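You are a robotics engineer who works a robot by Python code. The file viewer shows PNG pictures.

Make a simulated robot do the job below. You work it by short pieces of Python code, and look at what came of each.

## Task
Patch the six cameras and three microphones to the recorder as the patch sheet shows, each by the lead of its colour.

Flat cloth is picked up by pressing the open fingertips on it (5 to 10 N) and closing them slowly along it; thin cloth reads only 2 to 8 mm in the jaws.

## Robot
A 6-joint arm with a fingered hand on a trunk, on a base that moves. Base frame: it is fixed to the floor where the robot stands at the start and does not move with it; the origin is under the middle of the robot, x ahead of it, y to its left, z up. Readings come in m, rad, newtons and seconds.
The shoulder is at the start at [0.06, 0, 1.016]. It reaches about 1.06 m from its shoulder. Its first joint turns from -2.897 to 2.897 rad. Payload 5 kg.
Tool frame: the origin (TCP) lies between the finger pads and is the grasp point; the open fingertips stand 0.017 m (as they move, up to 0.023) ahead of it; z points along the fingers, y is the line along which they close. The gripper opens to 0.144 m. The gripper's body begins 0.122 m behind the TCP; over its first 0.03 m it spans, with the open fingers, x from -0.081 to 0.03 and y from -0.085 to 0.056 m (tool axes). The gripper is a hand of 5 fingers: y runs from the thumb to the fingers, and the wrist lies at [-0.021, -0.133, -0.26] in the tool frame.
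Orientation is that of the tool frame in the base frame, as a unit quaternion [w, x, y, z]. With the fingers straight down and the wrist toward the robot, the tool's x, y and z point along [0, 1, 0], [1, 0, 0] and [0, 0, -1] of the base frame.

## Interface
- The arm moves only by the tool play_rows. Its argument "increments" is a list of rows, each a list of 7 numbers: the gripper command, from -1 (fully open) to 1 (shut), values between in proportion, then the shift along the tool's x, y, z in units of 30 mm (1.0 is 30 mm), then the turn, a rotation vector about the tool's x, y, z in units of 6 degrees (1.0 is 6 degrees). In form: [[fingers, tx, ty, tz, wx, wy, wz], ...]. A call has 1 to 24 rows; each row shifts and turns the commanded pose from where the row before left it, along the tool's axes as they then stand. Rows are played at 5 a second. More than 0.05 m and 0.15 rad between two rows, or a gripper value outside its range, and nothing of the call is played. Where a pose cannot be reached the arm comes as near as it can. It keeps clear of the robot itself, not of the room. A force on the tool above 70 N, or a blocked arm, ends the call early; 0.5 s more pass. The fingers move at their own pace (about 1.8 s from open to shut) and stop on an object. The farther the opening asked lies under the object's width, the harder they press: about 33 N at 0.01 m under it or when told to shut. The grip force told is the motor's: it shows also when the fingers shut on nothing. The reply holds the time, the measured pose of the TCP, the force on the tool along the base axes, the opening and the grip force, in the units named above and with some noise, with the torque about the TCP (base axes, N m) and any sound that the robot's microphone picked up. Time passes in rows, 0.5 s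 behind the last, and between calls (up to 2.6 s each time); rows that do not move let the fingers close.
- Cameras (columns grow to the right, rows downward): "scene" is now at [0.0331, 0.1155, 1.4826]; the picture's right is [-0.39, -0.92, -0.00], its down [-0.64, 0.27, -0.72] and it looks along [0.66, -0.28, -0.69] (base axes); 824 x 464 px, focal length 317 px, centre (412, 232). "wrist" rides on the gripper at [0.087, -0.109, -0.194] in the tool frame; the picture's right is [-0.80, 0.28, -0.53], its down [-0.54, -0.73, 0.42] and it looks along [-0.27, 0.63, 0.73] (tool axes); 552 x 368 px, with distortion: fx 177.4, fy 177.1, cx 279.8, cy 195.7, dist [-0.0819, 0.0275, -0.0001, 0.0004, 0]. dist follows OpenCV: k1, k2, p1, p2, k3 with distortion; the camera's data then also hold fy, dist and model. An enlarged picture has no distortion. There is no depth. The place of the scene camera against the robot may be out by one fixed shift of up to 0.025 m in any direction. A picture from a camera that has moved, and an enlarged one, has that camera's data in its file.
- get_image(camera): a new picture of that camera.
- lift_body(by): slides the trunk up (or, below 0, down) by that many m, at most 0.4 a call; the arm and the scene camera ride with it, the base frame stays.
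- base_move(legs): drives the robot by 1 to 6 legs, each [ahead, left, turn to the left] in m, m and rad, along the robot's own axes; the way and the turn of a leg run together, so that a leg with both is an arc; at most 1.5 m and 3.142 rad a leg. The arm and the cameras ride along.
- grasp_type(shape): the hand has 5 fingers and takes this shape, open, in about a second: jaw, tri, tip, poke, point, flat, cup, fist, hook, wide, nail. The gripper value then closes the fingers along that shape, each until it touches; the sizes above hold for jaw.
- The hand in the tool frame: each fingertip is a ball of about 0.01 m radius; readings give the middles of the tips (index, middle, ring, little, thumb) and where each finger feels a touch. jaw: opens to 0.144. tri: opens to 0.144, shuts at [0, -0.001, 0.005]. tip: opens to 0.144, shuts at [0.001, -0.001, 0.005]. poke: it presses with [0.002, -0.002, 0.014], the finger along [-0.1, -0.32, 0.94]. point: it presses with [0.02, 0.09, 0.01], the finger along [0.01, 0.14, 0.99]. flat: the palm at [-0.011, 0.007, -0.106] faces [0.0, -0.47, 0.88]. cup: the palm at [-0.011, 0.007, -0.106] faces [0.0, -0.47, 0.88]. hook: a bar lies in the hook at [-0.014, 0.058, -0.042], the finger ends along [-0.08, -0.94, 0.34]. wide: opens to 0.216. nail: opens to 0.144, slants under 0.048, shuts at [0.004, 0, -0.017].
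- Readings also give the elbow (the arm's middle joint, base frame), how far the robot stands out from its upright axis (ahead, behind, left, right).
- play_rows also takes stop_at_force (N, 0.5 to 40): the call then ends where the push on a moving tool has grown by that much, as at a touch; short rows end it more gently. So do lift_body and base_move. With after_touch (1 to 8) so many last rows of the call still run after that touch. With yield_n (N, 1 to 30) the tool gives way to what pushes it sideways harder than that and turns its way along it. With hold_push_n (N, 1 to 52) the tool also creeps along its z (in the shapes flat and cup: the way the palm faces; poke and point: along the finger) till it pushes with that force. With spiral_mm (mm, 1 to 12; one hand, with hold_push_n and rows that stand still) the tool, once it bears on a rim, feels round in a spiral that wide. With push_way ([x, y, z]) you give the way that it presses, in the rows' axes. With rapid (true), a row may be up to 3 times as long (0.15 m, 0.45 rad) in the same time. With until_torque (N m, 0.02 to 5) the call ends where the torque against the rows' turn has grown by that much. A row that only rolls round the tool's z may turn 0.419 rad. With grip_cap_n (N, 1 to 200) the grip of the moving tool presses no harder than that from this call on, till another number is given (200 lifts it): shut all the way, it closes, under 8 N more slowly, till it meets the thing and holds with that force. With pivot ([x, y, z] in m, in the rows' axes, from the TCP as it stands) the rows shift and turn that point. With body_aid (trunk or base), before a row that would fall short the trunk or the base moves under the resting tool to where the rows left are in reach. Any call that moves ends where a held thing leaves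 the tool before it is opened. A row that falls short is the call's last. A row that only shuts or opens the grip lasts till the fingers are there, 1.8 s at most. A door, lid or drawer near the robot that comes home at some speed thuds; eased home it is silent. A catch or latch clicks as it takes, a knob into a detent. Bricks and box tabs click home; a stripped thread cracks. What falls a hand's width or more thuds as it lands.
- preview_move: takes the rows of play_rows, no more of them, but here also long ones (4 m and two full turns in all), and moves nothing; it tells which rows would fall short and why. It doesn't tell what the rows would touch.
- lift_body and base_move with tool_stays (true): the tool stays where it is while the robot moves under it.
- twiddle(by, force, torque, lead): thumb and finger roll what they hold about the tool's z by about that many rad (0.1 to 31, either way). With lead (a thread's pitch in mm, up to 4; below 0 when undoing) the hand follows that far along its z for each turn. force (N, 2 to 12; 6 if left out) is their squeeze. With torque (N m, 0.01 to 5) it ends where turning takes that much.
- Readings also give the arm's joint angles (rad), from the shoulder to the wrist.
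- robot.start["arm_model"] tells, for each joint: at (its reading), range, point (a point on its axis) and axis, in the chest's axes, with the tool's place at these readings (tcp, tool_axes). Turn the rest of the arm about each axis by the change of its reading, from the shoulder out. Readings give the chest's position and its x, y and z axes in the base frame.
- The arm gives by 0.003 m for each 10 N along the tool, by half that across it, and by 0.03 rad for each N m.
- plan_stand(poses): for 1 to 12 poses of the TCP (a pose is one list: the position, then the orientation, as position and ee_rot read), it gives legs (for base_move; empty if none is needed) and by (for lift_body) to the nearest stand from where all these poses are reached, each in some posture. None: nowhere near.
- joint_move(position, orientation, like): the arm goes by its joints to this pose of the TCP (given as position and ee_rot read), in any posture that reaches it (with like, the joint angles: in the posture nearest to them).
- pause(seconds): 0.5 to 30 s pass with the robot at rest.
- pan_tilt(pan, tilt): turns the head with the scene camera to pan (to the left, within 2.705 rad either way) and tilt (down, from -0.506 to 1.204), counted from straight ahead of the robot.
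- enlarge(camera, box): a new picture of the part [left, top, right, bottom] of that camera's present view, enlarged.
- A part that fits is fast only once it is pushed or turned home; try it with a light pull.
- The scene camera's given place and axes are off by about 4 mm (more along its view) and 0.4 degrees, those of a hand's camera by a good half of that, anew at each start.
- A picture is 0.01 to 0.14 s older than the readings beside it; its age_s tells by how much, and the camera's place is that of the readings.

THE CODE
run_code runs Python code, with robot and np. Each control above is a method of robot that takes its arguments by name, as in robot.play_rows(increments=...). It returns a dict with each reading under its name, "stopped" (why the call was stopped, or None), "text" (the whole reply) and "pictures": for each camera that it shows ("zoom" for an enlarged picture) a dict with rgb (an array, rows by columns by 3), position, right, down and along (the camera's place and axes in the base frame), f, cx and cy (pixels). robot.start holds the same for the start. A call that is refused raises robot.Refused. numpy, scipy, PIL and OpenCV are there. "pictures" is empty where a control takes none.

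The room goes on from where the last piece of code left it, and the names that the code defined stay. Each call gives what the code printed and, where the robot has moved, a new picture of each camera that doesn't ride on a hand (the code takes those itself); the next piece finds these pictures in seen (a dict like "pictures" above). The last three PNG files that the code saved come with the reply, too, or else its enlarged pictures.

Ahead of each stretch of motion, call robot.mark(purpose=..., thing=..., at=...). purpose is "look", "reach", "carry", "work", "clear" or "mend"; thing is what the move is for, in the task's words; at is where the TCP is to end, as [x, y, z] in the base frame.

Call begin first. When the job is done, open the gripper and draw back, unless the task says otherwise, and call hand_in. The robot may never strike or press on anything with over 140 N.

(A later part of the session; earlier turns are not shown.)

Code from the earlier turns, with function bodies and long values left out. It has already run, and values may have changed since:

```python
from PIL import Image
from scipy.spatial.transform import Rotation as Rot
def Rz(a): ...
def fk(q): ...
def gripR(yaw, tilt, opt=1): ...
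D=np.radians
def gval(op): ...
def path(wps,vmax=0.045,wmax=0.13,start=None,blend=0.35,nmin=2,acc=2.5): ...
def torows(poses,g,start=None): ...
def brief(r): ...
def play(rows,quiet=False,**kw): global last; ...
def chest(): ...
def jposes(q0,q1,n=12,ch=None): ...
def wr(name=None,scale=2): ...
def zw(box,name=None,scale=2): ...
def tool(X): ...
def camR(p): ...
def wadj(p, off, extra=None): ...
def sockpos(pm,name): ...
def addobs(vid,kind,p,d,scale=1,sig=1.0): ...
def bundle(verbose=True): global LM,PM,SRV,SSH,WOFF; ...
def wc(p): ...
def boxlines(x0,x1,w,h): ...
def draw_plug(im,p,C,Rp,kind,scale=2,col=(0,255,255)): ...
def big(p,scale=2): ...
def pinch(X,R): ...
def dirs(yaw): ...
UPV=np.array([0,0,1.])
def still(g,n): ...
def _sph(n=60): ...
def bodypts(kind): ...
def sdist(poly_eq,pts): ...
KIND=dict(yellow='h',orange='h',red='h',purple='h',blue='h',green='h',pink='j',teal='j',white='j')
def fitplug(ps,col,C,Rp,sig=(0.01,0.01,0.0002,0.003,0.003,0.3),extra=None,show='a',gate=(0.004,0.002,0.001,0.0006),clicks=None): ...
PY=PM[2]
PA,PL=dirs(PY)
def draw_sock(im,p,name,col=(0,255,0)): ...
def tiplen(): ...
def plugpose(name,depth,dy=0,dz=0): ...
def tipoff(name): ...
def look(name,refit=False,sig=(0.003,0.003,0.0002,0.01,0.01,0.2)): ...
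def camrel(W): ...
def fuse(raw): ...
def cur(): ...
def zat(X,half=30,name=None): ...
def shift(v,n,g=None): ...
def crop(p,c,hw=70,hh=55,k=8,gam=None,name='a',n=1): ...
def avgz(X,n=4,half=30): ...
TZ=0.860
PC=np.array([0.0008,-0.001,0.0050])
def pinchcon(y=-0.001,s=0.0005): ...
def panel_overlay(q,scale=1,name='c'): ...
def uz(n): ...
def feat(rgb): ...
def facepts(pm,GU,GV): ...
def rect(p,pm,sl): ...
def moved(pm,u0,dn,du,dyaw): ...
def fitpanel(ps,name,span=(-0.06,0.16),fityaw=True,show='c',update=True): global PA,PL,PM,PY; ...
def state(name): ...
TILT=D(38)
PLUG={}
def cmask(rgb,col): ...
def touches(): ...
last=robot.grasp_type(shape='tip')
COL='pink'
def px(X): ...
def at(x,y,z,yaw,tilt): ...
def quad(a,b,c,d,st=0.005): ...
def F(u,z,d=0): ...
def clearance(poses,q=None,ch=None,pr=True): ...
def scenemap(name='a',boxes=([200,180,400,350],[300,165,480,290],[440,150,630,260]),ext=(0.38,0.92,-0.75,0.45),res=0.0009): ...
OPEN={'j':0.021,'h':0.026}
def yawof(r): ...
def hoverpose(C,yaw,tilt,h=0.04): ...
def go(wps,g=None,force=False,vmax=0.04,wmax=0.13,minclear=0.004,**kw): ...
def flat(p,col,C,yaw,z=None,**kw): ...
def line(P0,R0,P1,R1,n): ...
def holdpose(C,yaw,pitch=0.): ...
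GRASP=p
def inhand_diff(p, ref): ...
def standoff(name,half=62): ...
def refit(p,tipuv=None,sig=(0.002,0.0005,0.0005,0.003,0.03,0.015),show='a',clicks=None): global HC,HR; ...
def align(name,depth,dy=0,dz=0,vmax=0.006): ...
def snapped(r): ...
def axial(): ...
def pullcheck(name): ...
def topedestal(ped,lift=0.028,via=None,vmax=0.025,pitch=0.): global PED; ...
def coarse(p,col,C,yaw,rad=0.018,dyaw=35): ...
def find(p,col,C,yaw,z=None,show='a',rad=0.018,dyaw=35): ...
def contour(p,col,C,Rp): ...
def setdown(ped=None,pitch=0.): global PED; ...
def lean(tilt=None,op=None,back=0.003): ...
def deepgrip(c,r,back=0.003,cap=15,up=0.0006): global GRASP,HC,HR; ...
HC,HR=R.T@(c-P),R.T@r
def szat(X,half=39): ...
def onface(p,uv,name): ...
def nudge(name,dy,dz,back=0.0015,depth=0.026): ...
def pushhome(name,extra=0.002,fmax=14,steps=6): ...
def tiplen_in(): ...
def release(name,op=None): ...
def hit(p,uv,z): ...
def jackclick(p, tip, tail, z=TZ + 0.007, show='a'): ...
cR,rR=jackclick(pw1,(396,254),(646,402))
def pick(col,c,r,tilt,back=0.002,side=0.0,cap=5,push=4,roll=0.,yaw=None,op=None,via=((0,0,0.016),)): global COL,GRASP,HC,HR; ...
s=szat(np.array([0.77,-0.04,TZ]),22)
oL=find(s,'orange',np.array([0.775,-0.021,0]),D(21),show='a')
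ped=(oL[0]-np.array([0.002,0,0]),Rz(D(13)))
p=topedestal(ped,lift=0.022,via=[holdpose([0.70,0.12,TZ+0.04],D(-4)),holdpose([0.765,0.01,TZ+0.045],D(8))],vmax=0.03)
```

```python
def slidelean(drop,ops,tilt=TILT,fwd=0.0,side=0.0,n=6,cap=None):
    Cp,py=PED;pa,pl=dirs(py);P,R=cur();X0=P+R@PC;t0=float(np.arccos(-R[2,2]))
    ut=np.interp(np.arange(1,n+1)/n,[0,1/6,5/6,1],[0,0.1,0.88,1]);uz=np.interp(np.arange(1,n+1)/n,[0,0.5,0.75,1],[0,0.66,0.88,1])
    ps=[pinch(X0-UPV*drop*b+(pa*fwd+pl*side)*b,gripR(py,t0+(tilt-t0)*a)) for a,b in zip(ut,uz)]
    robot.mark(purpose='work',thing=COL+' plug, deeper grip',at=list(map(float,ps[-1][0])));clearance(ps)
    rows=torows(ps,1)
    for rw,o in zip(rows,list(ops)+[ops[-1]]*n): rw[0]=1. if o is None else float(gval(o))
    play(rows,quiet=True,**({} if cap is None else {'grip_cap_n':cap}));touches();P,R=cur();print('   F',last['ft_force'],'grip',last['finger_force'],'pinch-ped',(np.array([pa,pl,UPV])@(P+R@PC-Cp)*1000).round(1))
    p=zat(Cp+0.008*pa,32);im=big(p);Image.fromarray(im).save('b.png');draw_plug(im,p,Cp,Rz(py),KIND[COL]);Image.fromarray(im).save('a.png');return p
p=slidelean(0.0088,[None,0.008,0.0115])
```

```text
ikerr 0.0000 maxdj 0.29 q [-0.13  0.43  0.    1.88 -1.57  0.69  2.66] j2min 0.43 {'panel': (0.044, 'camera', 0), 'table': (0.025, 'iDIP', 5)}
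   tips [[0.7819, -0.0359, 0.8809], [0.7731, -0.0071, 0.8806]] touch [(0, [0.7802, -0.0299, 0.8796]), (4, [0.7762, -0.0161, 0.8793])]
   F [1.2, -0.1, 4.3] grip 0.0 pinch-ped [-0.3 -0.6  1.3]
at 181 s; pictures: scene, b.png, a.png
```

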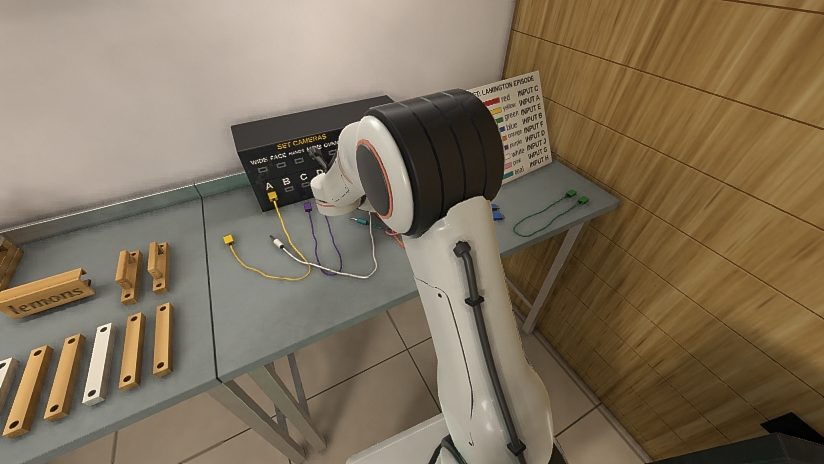

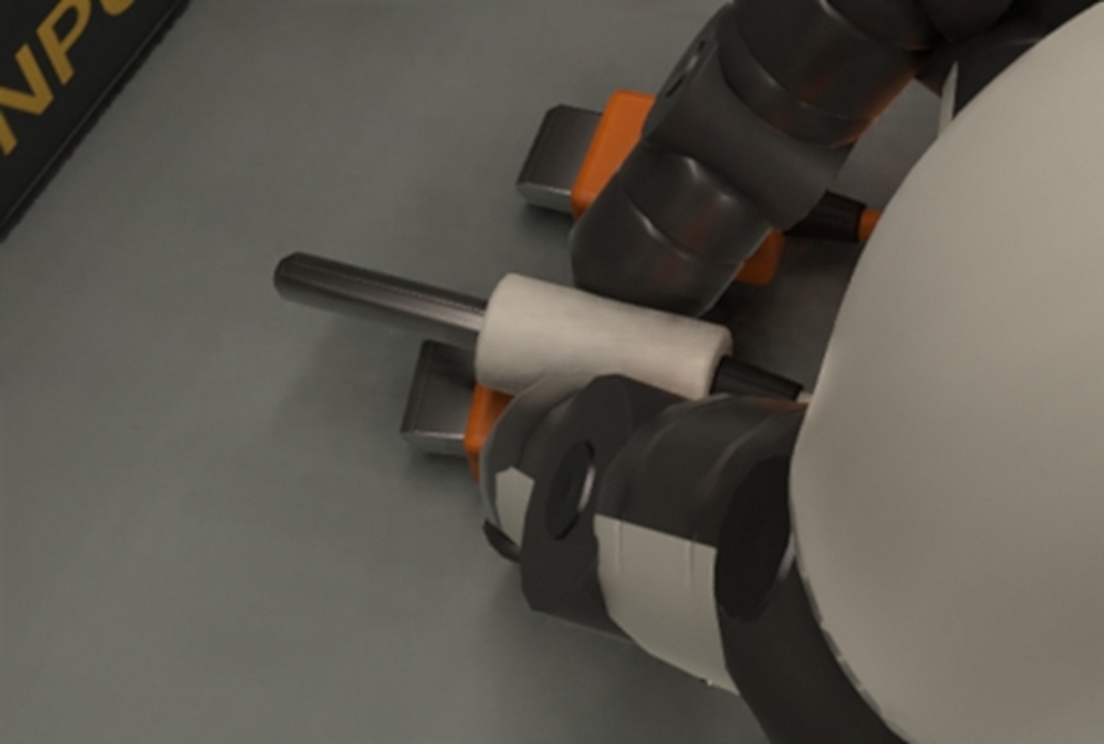

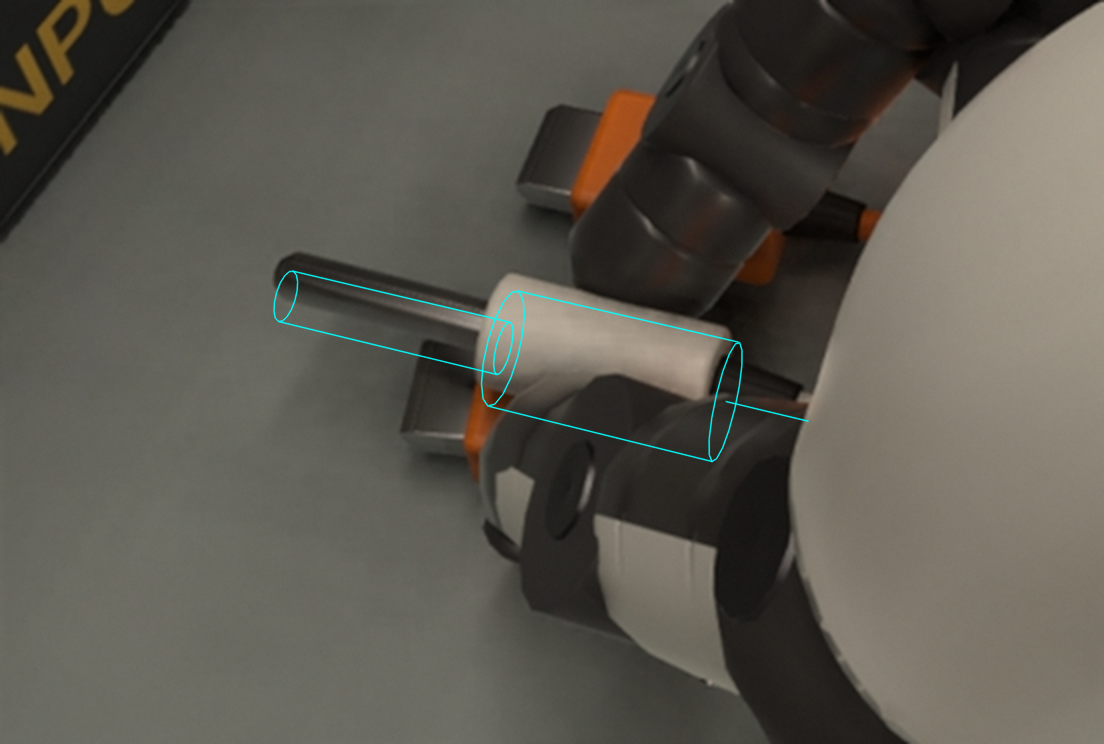

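```python
play(still(1,2),grip_cap_n=15);touches()
p=avgz(PED[0]+0.008*dirs(PED[1])[0],3,32);im=big(p);Image.fromarray(im).save('a.png')
```

```text
t 182.0 | position [0.7738, -0.0225, 0.8833] | ee_rot [-0.038, 0.939, 0.111, 0.323] | ft_force [0.6, 0.9, 3.5] | ft_torque [-0.01, 0.03, -0.04] | opening 0.0118 | finger_force 15.0 | joint angles [-0.127, 0.429, 0.0, 1.876, -1.571, 0.681, 2.656]
   > mean force: [0.43, 0.33, 3.71]
   > touch: [[0.0009, 0.0079, 0.0056], -, -, -, [0.0005, -0.006, 0.0045]]
   > joints allow a turn about the tool's z of: [2.967, -0.349]
   tips [0.0024, 0.014, 0.0044] [0.0007, -0.014, 0.0034] stopped: None
   tips [[0.7815, -0.035, 0.8813], [0.7731, -0.0083, 0.881]] touch [(0, [0.7797, -0.0292, 0.8794]), (4, [0.7755, -0.0159, 0.8801])]
at 182 s; pictures: scene, a.png
```

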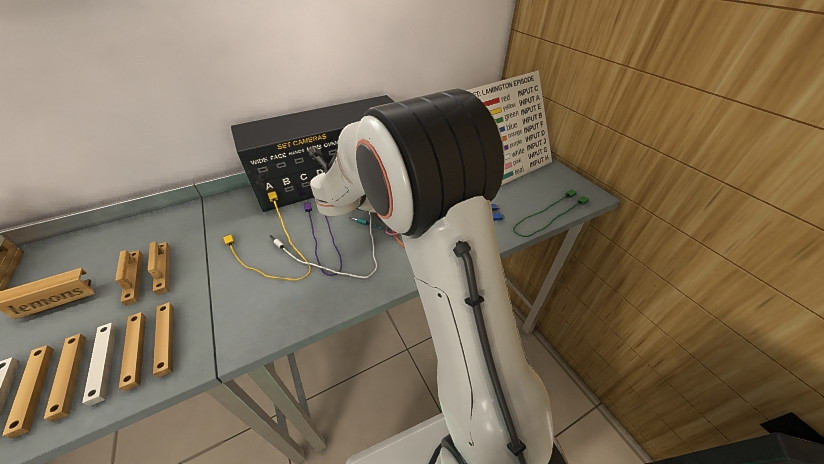

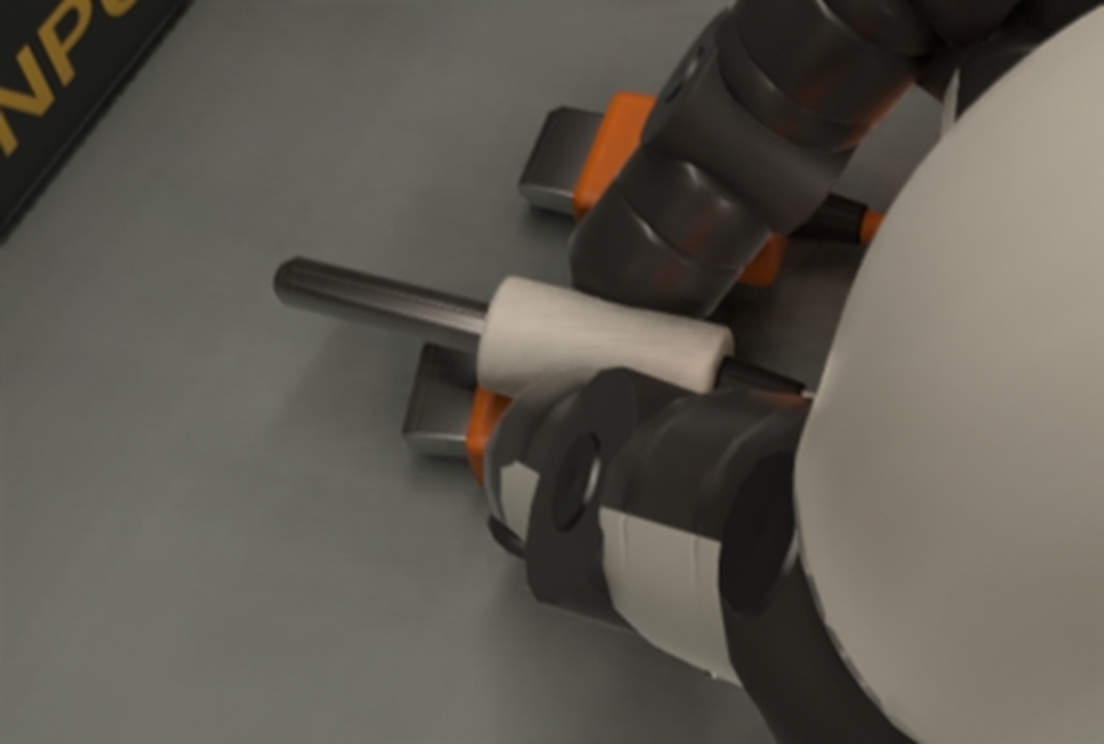

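```python
Cp,py=PED;P,R=cur();mid=np.array(last['fingertips'])[[0,4]].mean(0)@R.T+P
c0,r0=jackclick(p,(282,281),(806,401),z=Cp[2])
c,r=fitplug(p,'white',c0,r0,sig=(0.003,0.003,0.0002,0.001,0.002,0.1),clicks=[(0,[tiplen()-0.0005,0,0],(286,282))]*6,gate=(0.0012,0.0008))
HC,HR=R.T@(c-P),R.T@r;print('pinch in plug',(r.T@(P+R@PC-c)*1000).round(1),'tips mid',(r.T@(mid-c)*1000).round(1))
for nm in ['J','PAN']:
  for roll in [0,10,20]:
    out=[]
    for d in (-0.012,0.033):
        Pp,Rp=plugpose(nm,d);Q=Rot.from_rotvec(-PA*D(roll)).as_matrix();S=sockpos(PM,nm);out.append((S+Q@(Pp-S),Q@Rp))
    print(nm,roll,end=' ');clearance(out)
```

```text
jack [ 0.7803 -0.022   0.879 ] yaw 13.5 len 0.0676
white centre [ 0.7801 -0.0213  0.879 ] yaw,pitch(down+),roll [12.3  0.  -0. ] n [217] rms mm [0.26] moved mm [ 0.   0.8 -0. ]
pinch in plug [-3.   1.6  1.1] tips mid [-3.1  0.6  2.4]
J 0 ikerr 0.0000 maxdj 0.19 q [ 0.11  0.64  0.    1.44 -1.25  0.67  2.21] j2min 0.53 {'sheet': (0.031, 'rMCP', 0), 'panel': (0.004, 'itip', 1)}
J 10 ikerr 0.0000 maxdj 0.18 q [ 0.06  0.66  0.    1.47 -1.58  0.78  2.39] j2min 0.55 {'sheet': (0.039, 'rMCP', 0), 'panel': (0.004, 'itip', 1)}
J 20 ikerr 0.0000 maxdj 0.18 q [ 0.02  0.69  0.    1.5  -1.85  0.93  2.49] j2min 0.59 {'sheet': (0.049, 'rMCP', 0), 'panel': (0.004, 'itip', 1), 'table': (0.052, 'tIP', 1)}
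PAN 0 ikerr 0.0000 maxdj 0.19 q [ 0.11  0.56  0.    1.36 -1.1   0.77  1.96] j2min 0.44 {'sheet': (0.017, 'iMCP', 0), 'panel': (0.004, 'itip', 1)}
PAN 10 ikerr 0.0000 maxdj 0.19 q [ 0.06  0.57  0.    1.41 -1.42  0.83  2.15] j2min 0.45 {'sheet': (0.031, 'iMCP', 0), 'panel': (0.004, 'itip', 1)}
PAN 20 ikerr 0.0000 maxdj 0.18 q [ 0.02  0.59  0.    1.46 -1.71  0.94  2.28] j2min 0.47 {'sheet': (0.044, 'iprox', 0), 'panel': (0.004, 'itip', 1)}
at 182 s; pictures: a.png
```

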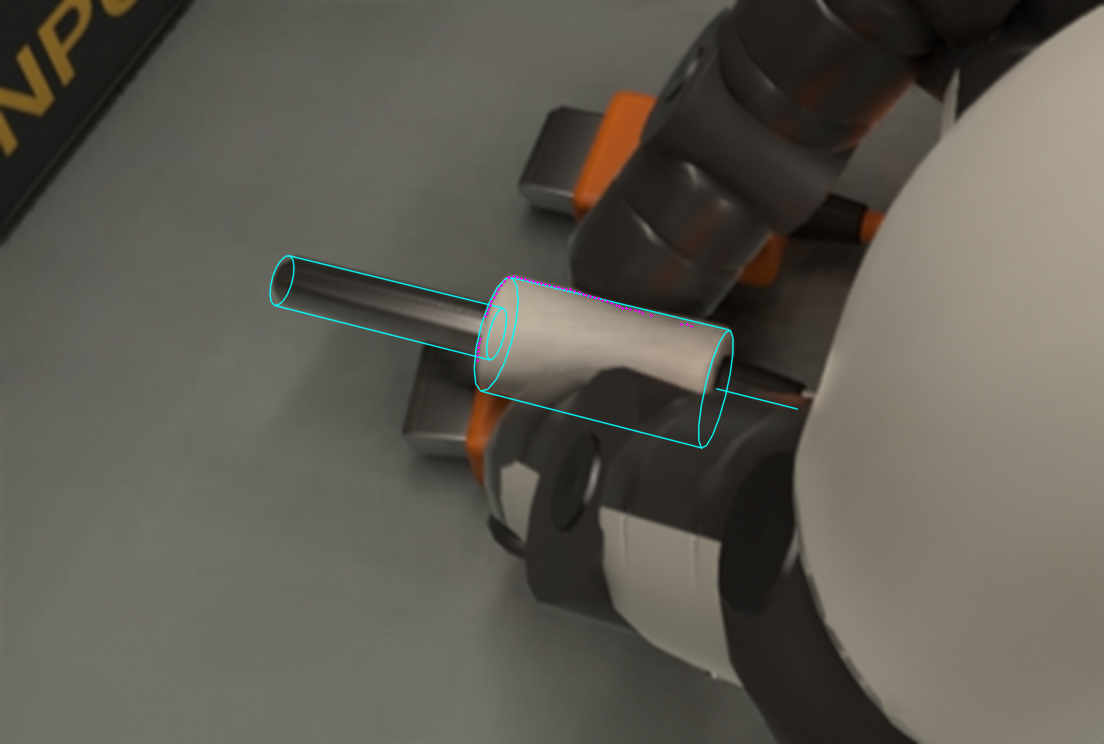

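```python
def tosocket(name,via=(),lift=0.03,high=0.035,depth=-0.011,vmax=0.035,side=0.):
    P,R=cur();sp,sr=plugpose(name,depth)
    robot.mark(purpose='carry',thing=COL+' plug to '+name,at=list(map(float,sp)))
    r_=go([(P+lift*UPV,R)]+list(via)+[(sp+high*UPV-PA*0.018+PL*side,sr),(sp+0.25*high*UPV-PA*0.006,sr),(sp,sr)],vmax=vmax,quiet=True)
    print(r_['stopped']);state(name);return standoff(name)
p,c,r=tosocket('J',via=[holdpose([0.785,-0.08,0.95],D(8))])
```

```text
ikerr 0.0000 maxdj 0.09 q [ 0.13  0.53  0.    1.62 -1.34  0.62  2.33] j2min 0.35 {'sheet': (0.024, 'iMCP', 6), 'panel': (0.048, 'itip', 8), 'table': (0.039, 'iDIP', 0)}
None
pinch-socket [-57.5  -0.2  -2.4] F [ 1.5  0.3 -0.6] T [0.01, 0.0, -0.02] grip 15.3 op 0.012 tips [0.0024 0.014  0.0044] [ 0.0009 -0.0138  0.0029] []
panel fit at J back 2.9 left -0.7 mm, yaw 4.96 deg, corr 0.93
tip-socket mm [-14.848   -0.4519  -2.7133]
at 184 s; pictures: scene, c.png, b.png, a.png
```

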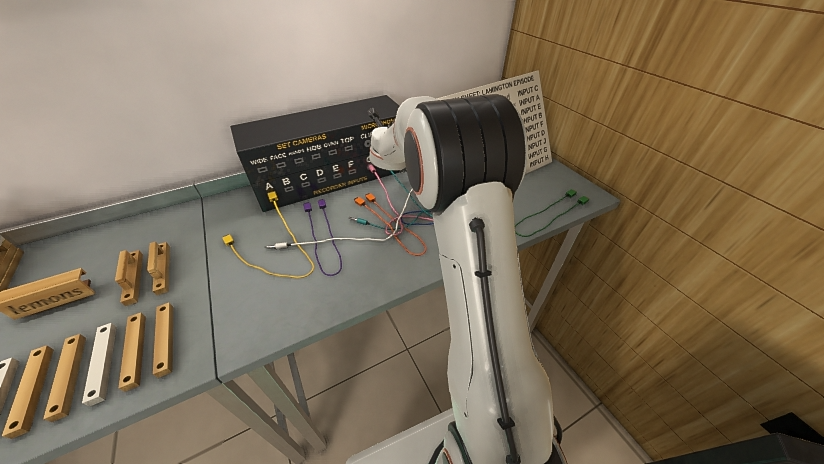

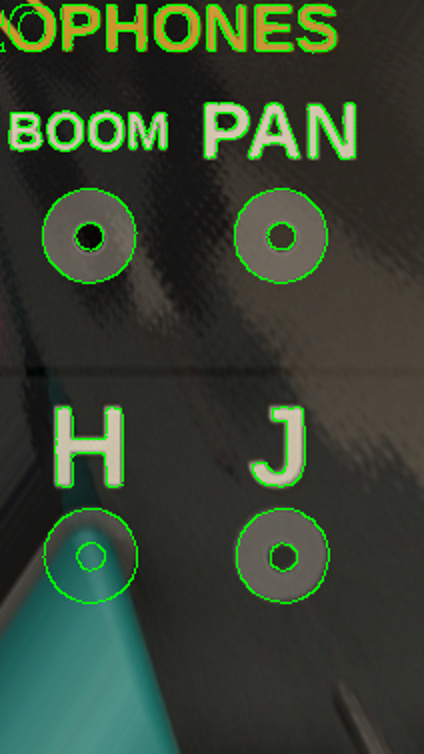

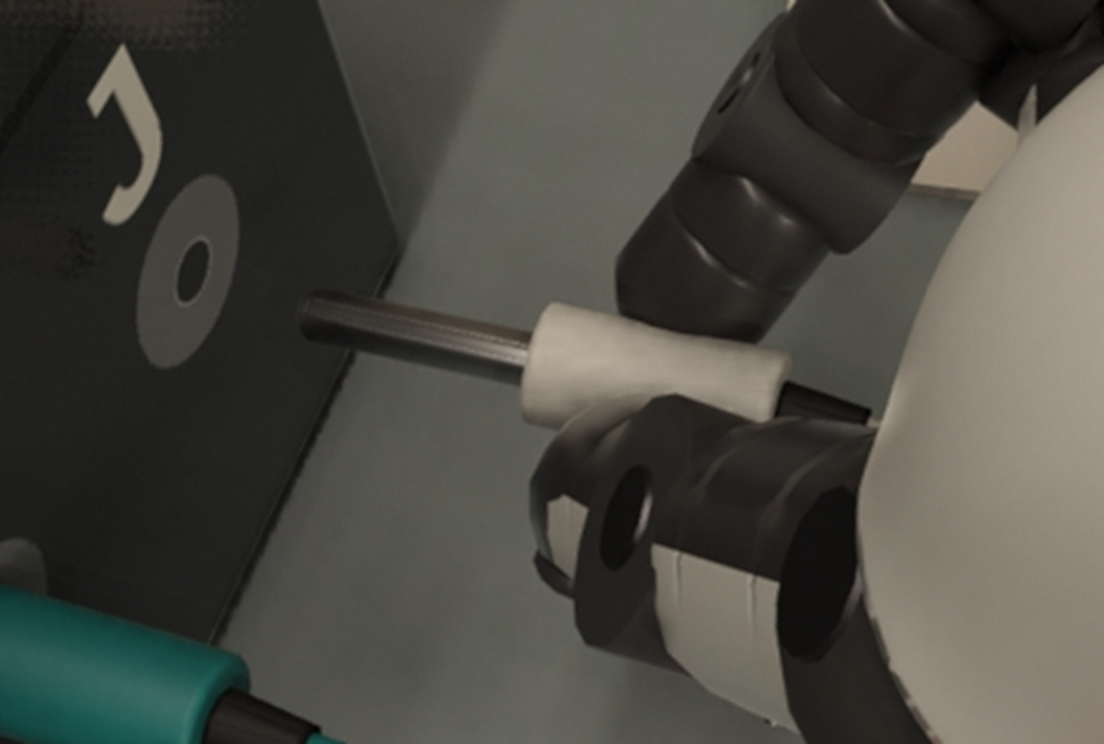

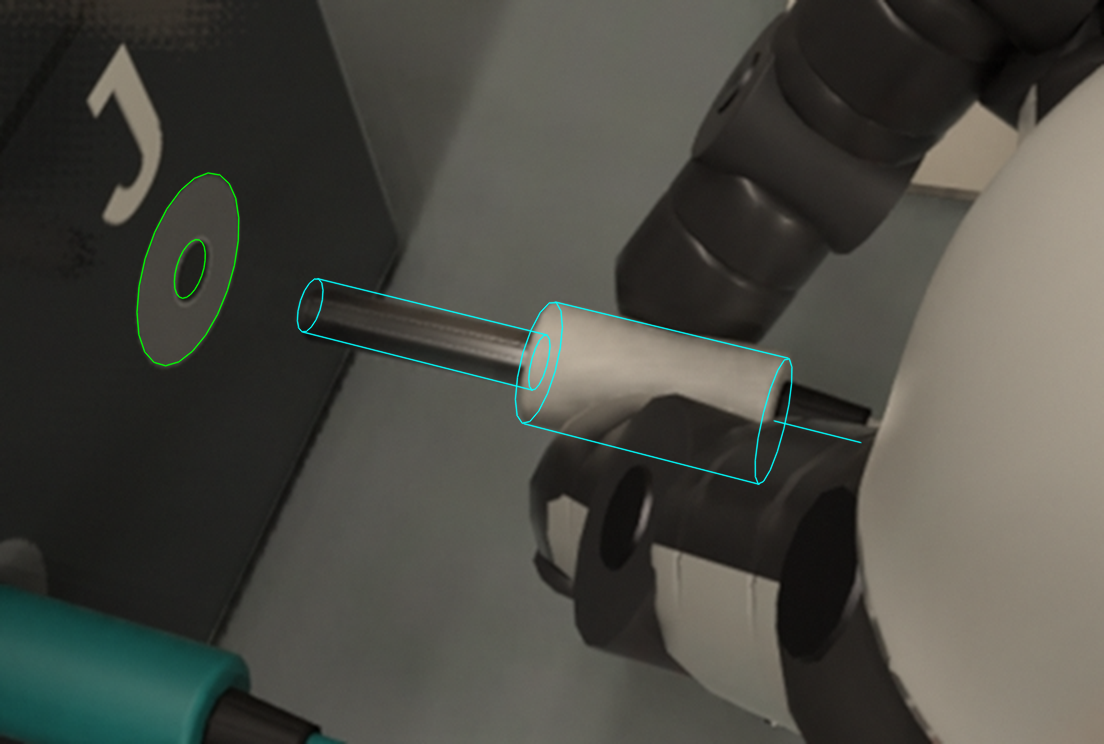

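```python
def look(name,refit=False,sig=(0.003,0.003,0.0002,0.01,0.01,0.2),half=30):
    P,R=cur();p=zat(P+R@(HC+HR[:,0]*0.012),half);P,R=cur();c,r=P+R@HC,R@HR
    if refit: c,r=fitplug(p,COL,c,r,sig=sig,show=None,gate=(0.002,0.001,0.0006))
    im=big(p);im=np.clip(255*(im/255.)**0.7,0,255).astype(np.uint8);draw_plug(im,p,c,r,KIND[COL]);draw_sock(im,p,name);Image.fromarray(im).save('a.png')
    print('tip-socket mm',(np.array([PA,PL,UPV])@(c+r[:,0]*tiplen()-sockpos(PM,name))*1000).round(1))
    return p,c,r
c,r=refit(p,(313,316),sig=(0.002,0.0005,0.0003,0.003,0.02,0.04),clicks=[(0,[-0.0245,0,0],(869,421))]*2,show=None);print(tipoff('J'))
robot.mark(purpose='work',thing='white plug into recorder input J',at=list(map(float,plugpose('J',0.029)[0])))
align('J',-0.004);p,c,r=look('J')
def close(name,half=15,gain=2.2,fn='b'):
    p=avgz(sockpos(PM,name)-0.004*PA,3,half);im=big(p);im=np.clip(im.astype(float)*gain,0,255).astype(np.uint8);Image.fromarray(im).save(fn+'.png');return p
pc=close('J')
```

```text
white centre [ 0.8289 -0.1905  0.9129] yaw,pitch(down+),roll [7.4 1.  0.5] n [112] rms mm [0.41] moved mm [ 0.  -1.2  0. ]
[-14.8904   0.4485  -3.5611]
tip [-4.3  0.6  0.6]
tip-socket mm [-4.6  1.2  0.8]
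at 185 s; pictures: scene, a.png, b.png
```

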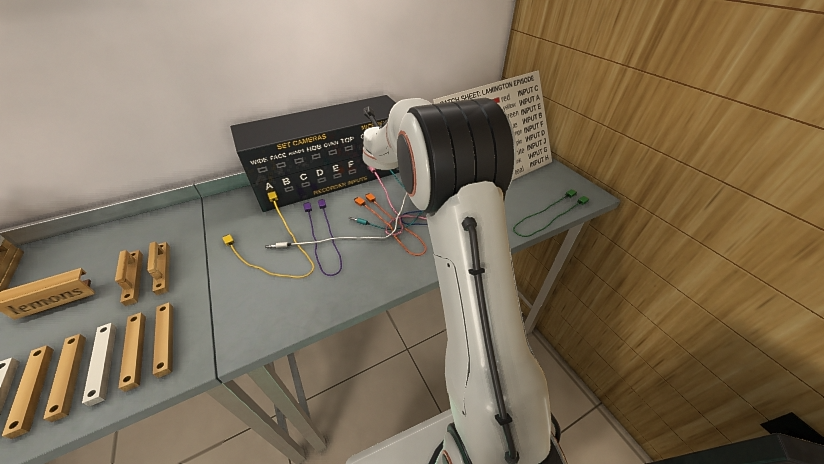

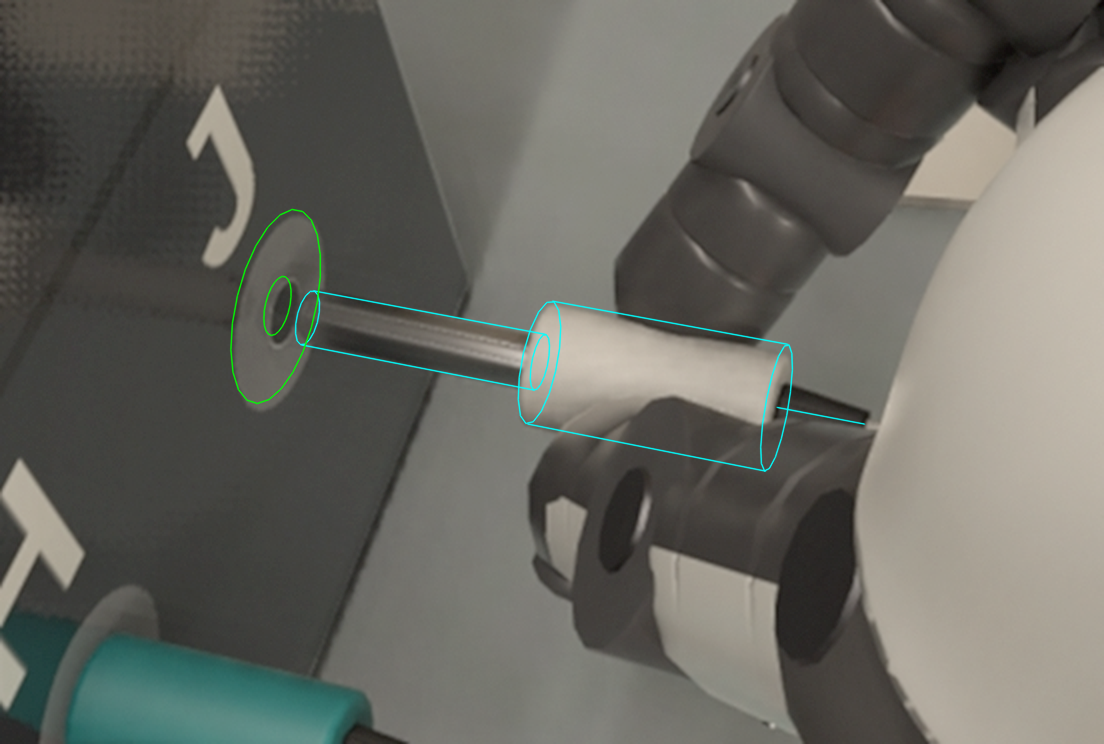

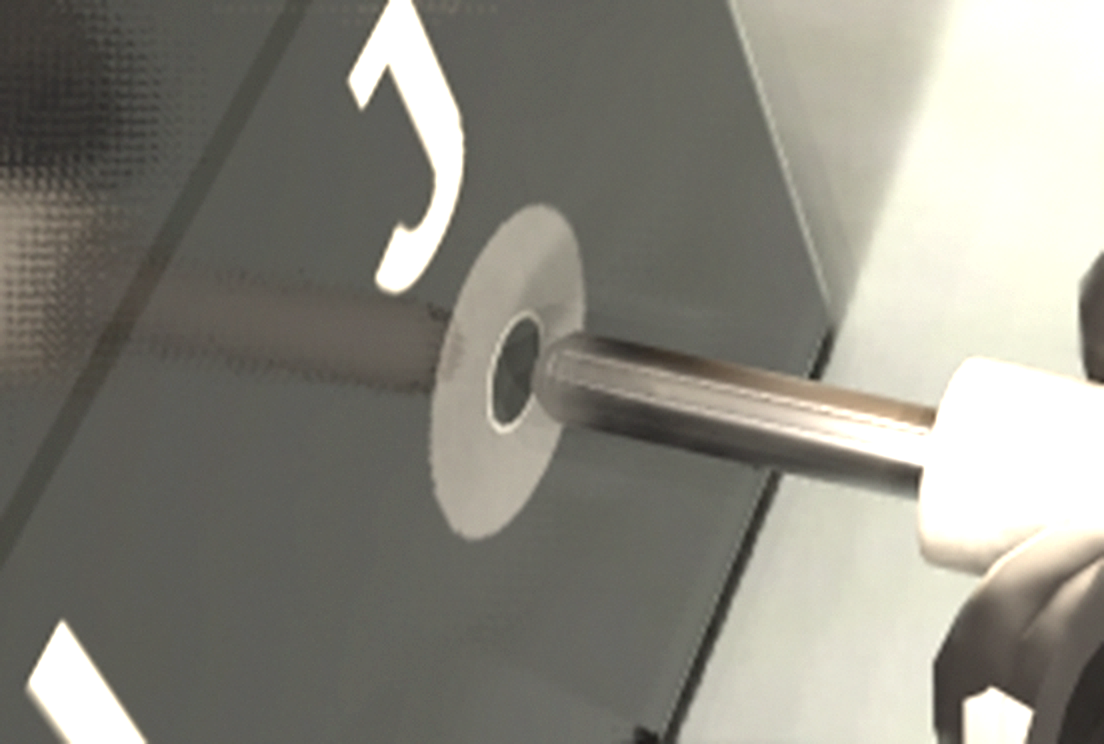

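```python
def foot(p,name,tip,refl,hole):
    B=np.array([PA,PL,UPV]);f=(np.array(tip)+np.array(refl))/2.;e=B@(onface(p,f,name)-onface(p,hole,name))*1000;print('foot-hole mm',e.round(1));return e/1000
for t,rf in [((548,374),(452,352)),((548,374),(462,354)),((552,375),(462,354))]: foot(pc,'J',t,rf,(515,372))
```

```text
foot-hole mm [0.  1.  2.7]
foot-hole mm [0.  0.6 1.9]
foot-hole mm [-0.   0.4  1.6]
at 185 s; pictures: none, as the robot has not moved
```

```python
def enter(name,dy=0,dz=0,gap=0.004,depth=None):
    depth=(0.02 if KIND[COL]=='j' else 0.005) if depth is None else depth
    rows=shift(PL*dy+UPV*dz+PA*0.001,1)+shift(PA*(gap+0.002),3)+shift(PA*(depth-0.003),max(1,int(depth/0.005)))
    r_=play(rows,stop_at_force=4,quiet=True);print(bool(r_['stopped']),tipoff(name).round(1));state(name);return r_
r_=enter('J',-0.0007,-0.0014)
if tipoff('J')[0]>6:
    ok=pushhome('J')
    if ok: print('holds',pullcheck('J'))
p,c,r=look('J');pc=close('J')
```

```text
True [12.7  0.4 -1.3]
pinch-socket [-33.3   3.3  -0.7] F [2.7 0.1 0.4] T [0.0, -0.01, 0.03] grip 15.0 op 0.0113 tips [0.0024 0.014  0.0044] [ 0.0016 -0.0144  0.0039] []
pinch-socket [-22.8   0.5   0.3] F [-15.7   0.2   2.4] T [-0.03, 0.06, -0.01] grip 14.7 op 0.0117 tips [0.0024 0.014  0.0044] [-0.0012 -0.0134  0.0033] []
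NO SNAP [23.1 -2.8 -0.7]
tip-socket mm [22.7 -1.7 -0.6]
at 189 s; pictures: scene, a.png, b.png
```

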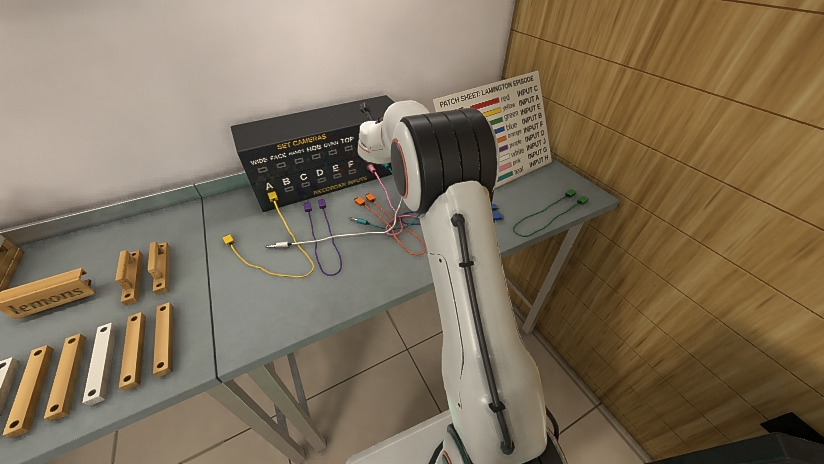

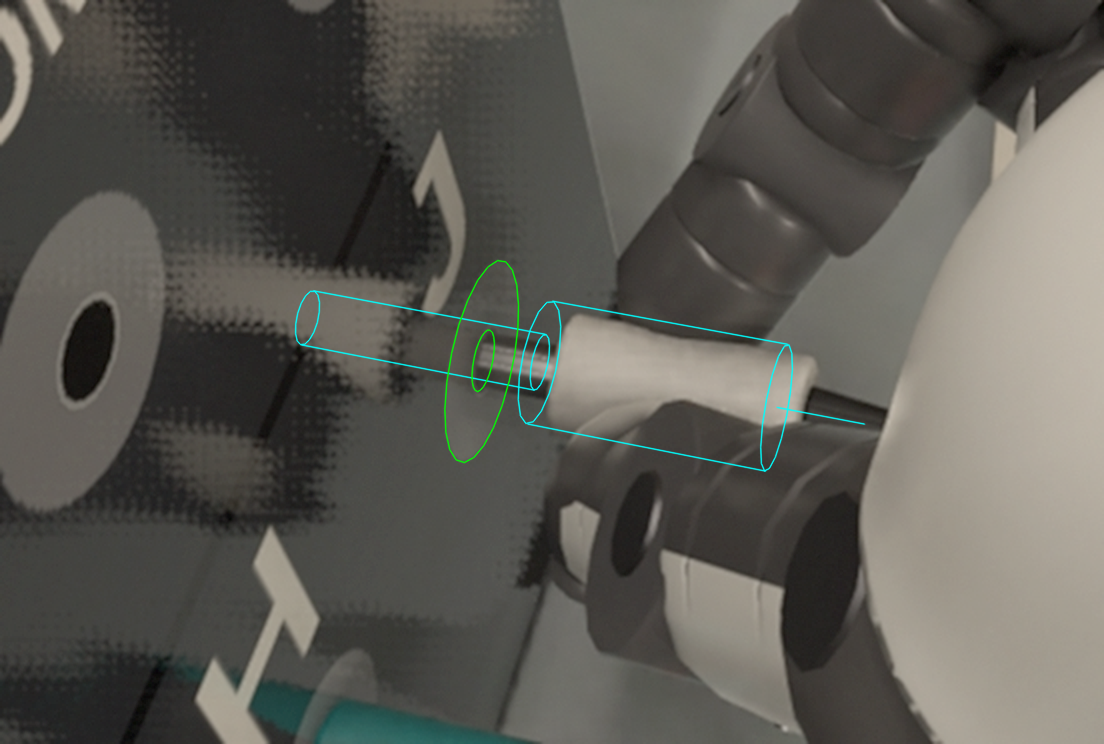

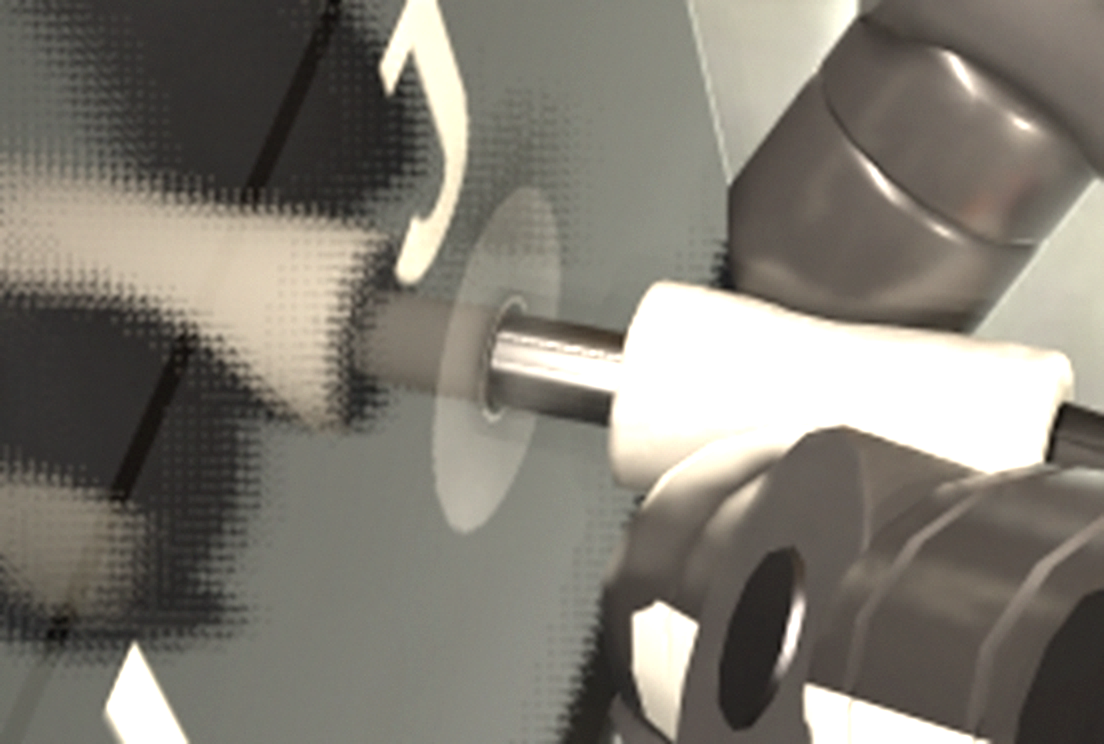

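```python
r_=play(shift(UPV*0.0013-PA*0.0005,1)+still(1,1),quiet=True);state('J');print(tipoff('J').round(1));pc=close('J',half=22,gain=1.5)
```

```text
pinch-socket [-19.8   0.4   0.6] F [-13.2   1.1   1.6] T [0.01, 0.08, -0.02] grip 14.8 op 0.0116 tips [0.0024 0.014  0.0044] [-0.0012 -0.0134  0.0033] []
[26.1 -3.  -0.4]
at 190 s; pictures: scene, b.png
```

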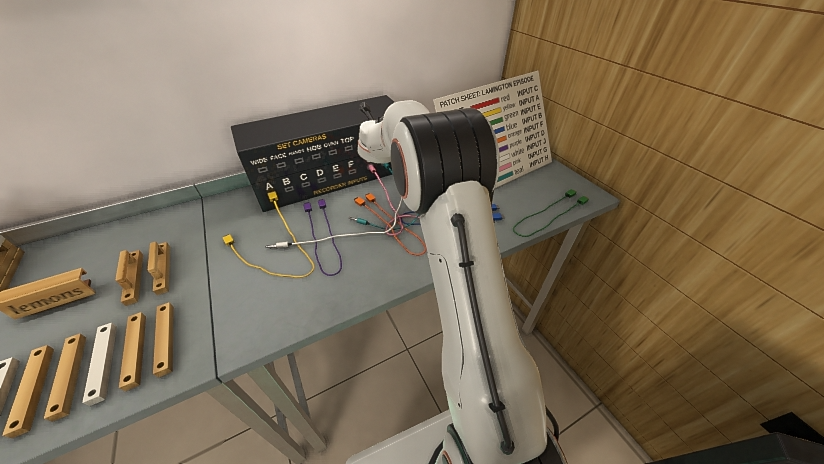

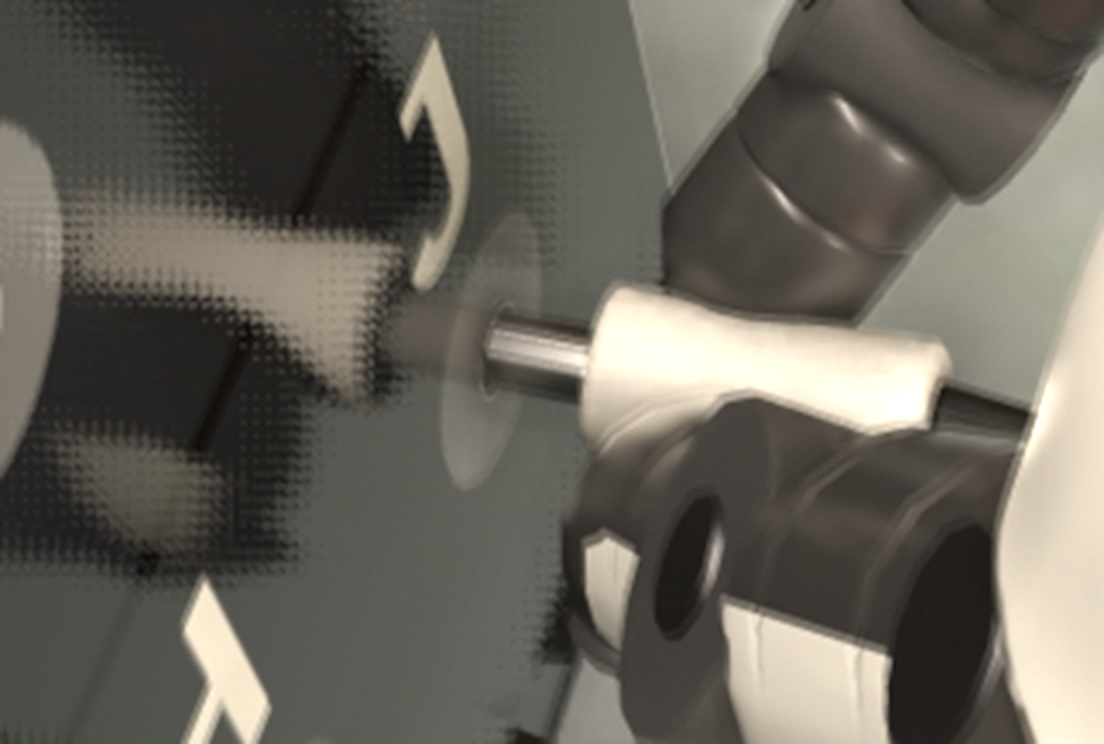

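```python
p,c,r=look('J'); pz=zat(sockpos(PM,'J')+0.04*UPV-0.025*PL,62); Image.fromarray(big(pz)).save('b.png')
```

```text
tip-socket mm [25.5 -2.   0. ]
at 190 s; pictures: a.png, b.png
```

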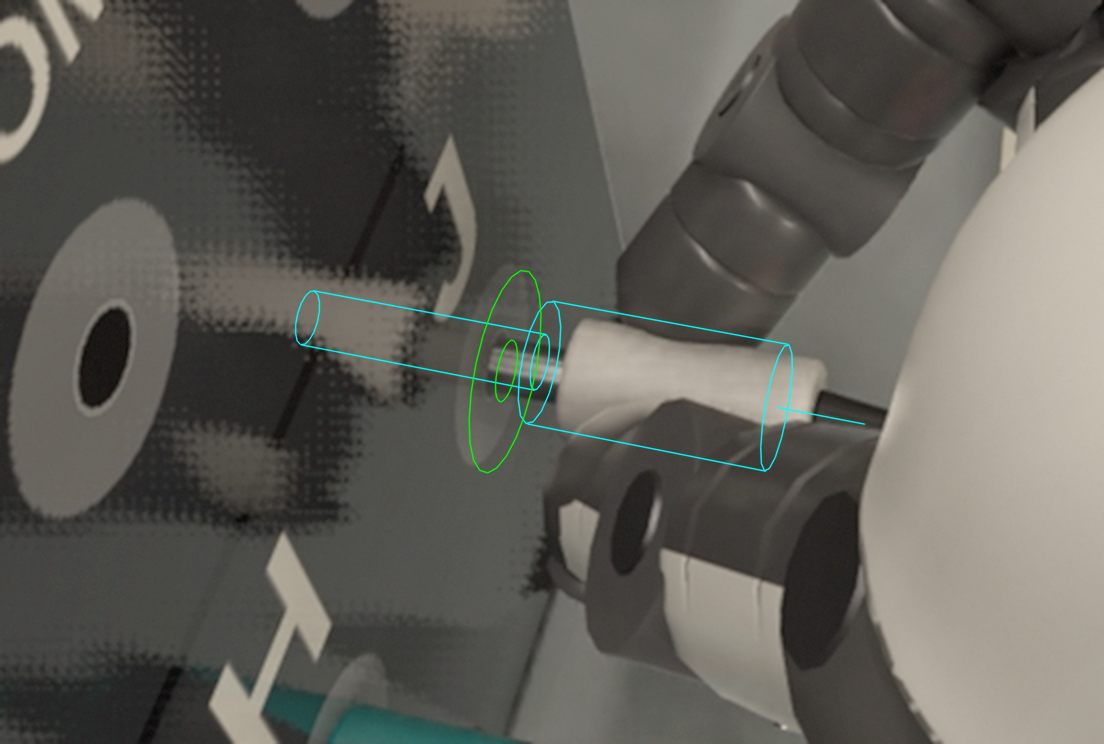

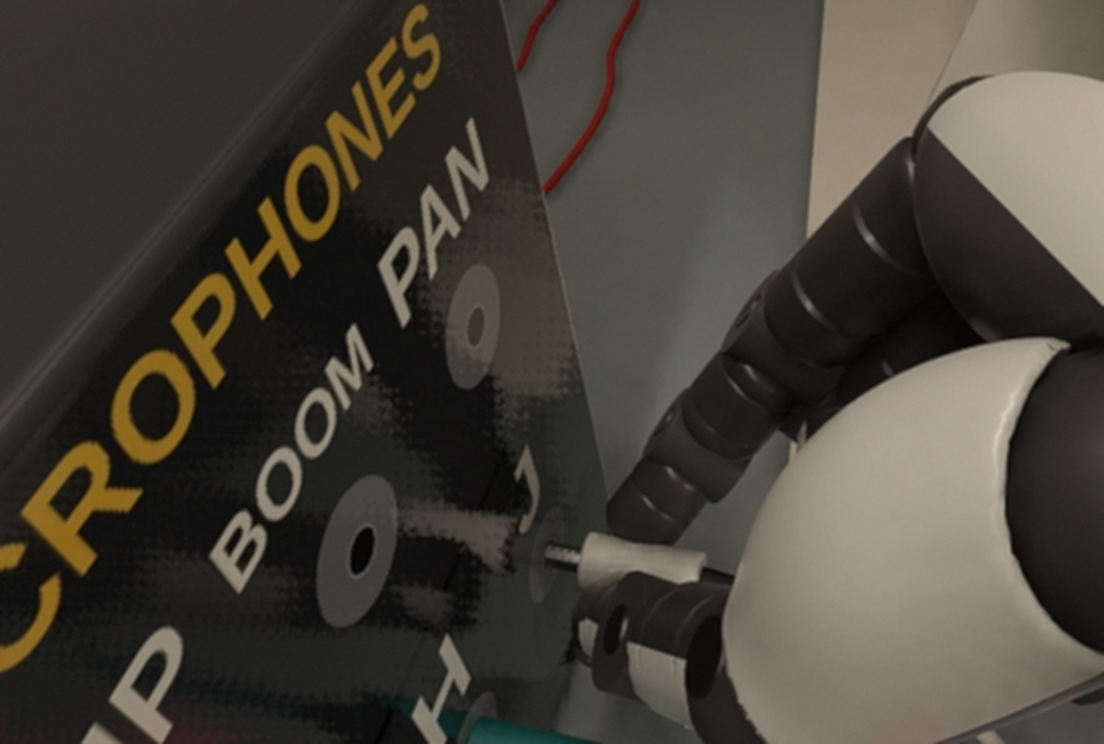

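```python
robot.mark(purpose='mend',thing='white plug binding in J',at=list(map(float,cur()[0]-PA*0.011)))
play(shift(-PA*0.0065,2)+shift(-PA*0.0055,1,gval(0.018))+shift(-PA*0.002,1,gval(0.018)),quiet=True);state('J')
pz=zat(sockpos(PM,'J')+0.04*UPV-0.025*PL,62);fitpanel(pz,'J',span=(-0.07,0.14),show=None)
p=avgz(sockpos(PM,'J')-0.015*PA,3,24);im=big(p);im=np.clip(255*(im/255.)**0.7,0,255).astype(np.uint8);Image.fromarray(im).save('b.png')
draw_plug(im,p,sockpos(PM,'J')-PA*(0.0087+0.014),Rz(PY),'j');draw_sock(im,p,'J');Image.fromarray(im).save('a.png')
```

```text
pinch-socket [-29.4   2.3  -0.3] F [0.2 0.1 0.8] T [0.03, -0.02, -0.04] grip 0.0 op 0.0162 tips [0.0009 0.0171 0.005 ] [ 0.0008 -0.016   0.0043] []
panel fit at J back 0.4 left 0.7 mm, yaw 5.27 deg, corr 0.80
at 191 s; pictures: scene, b.png, a.png
```

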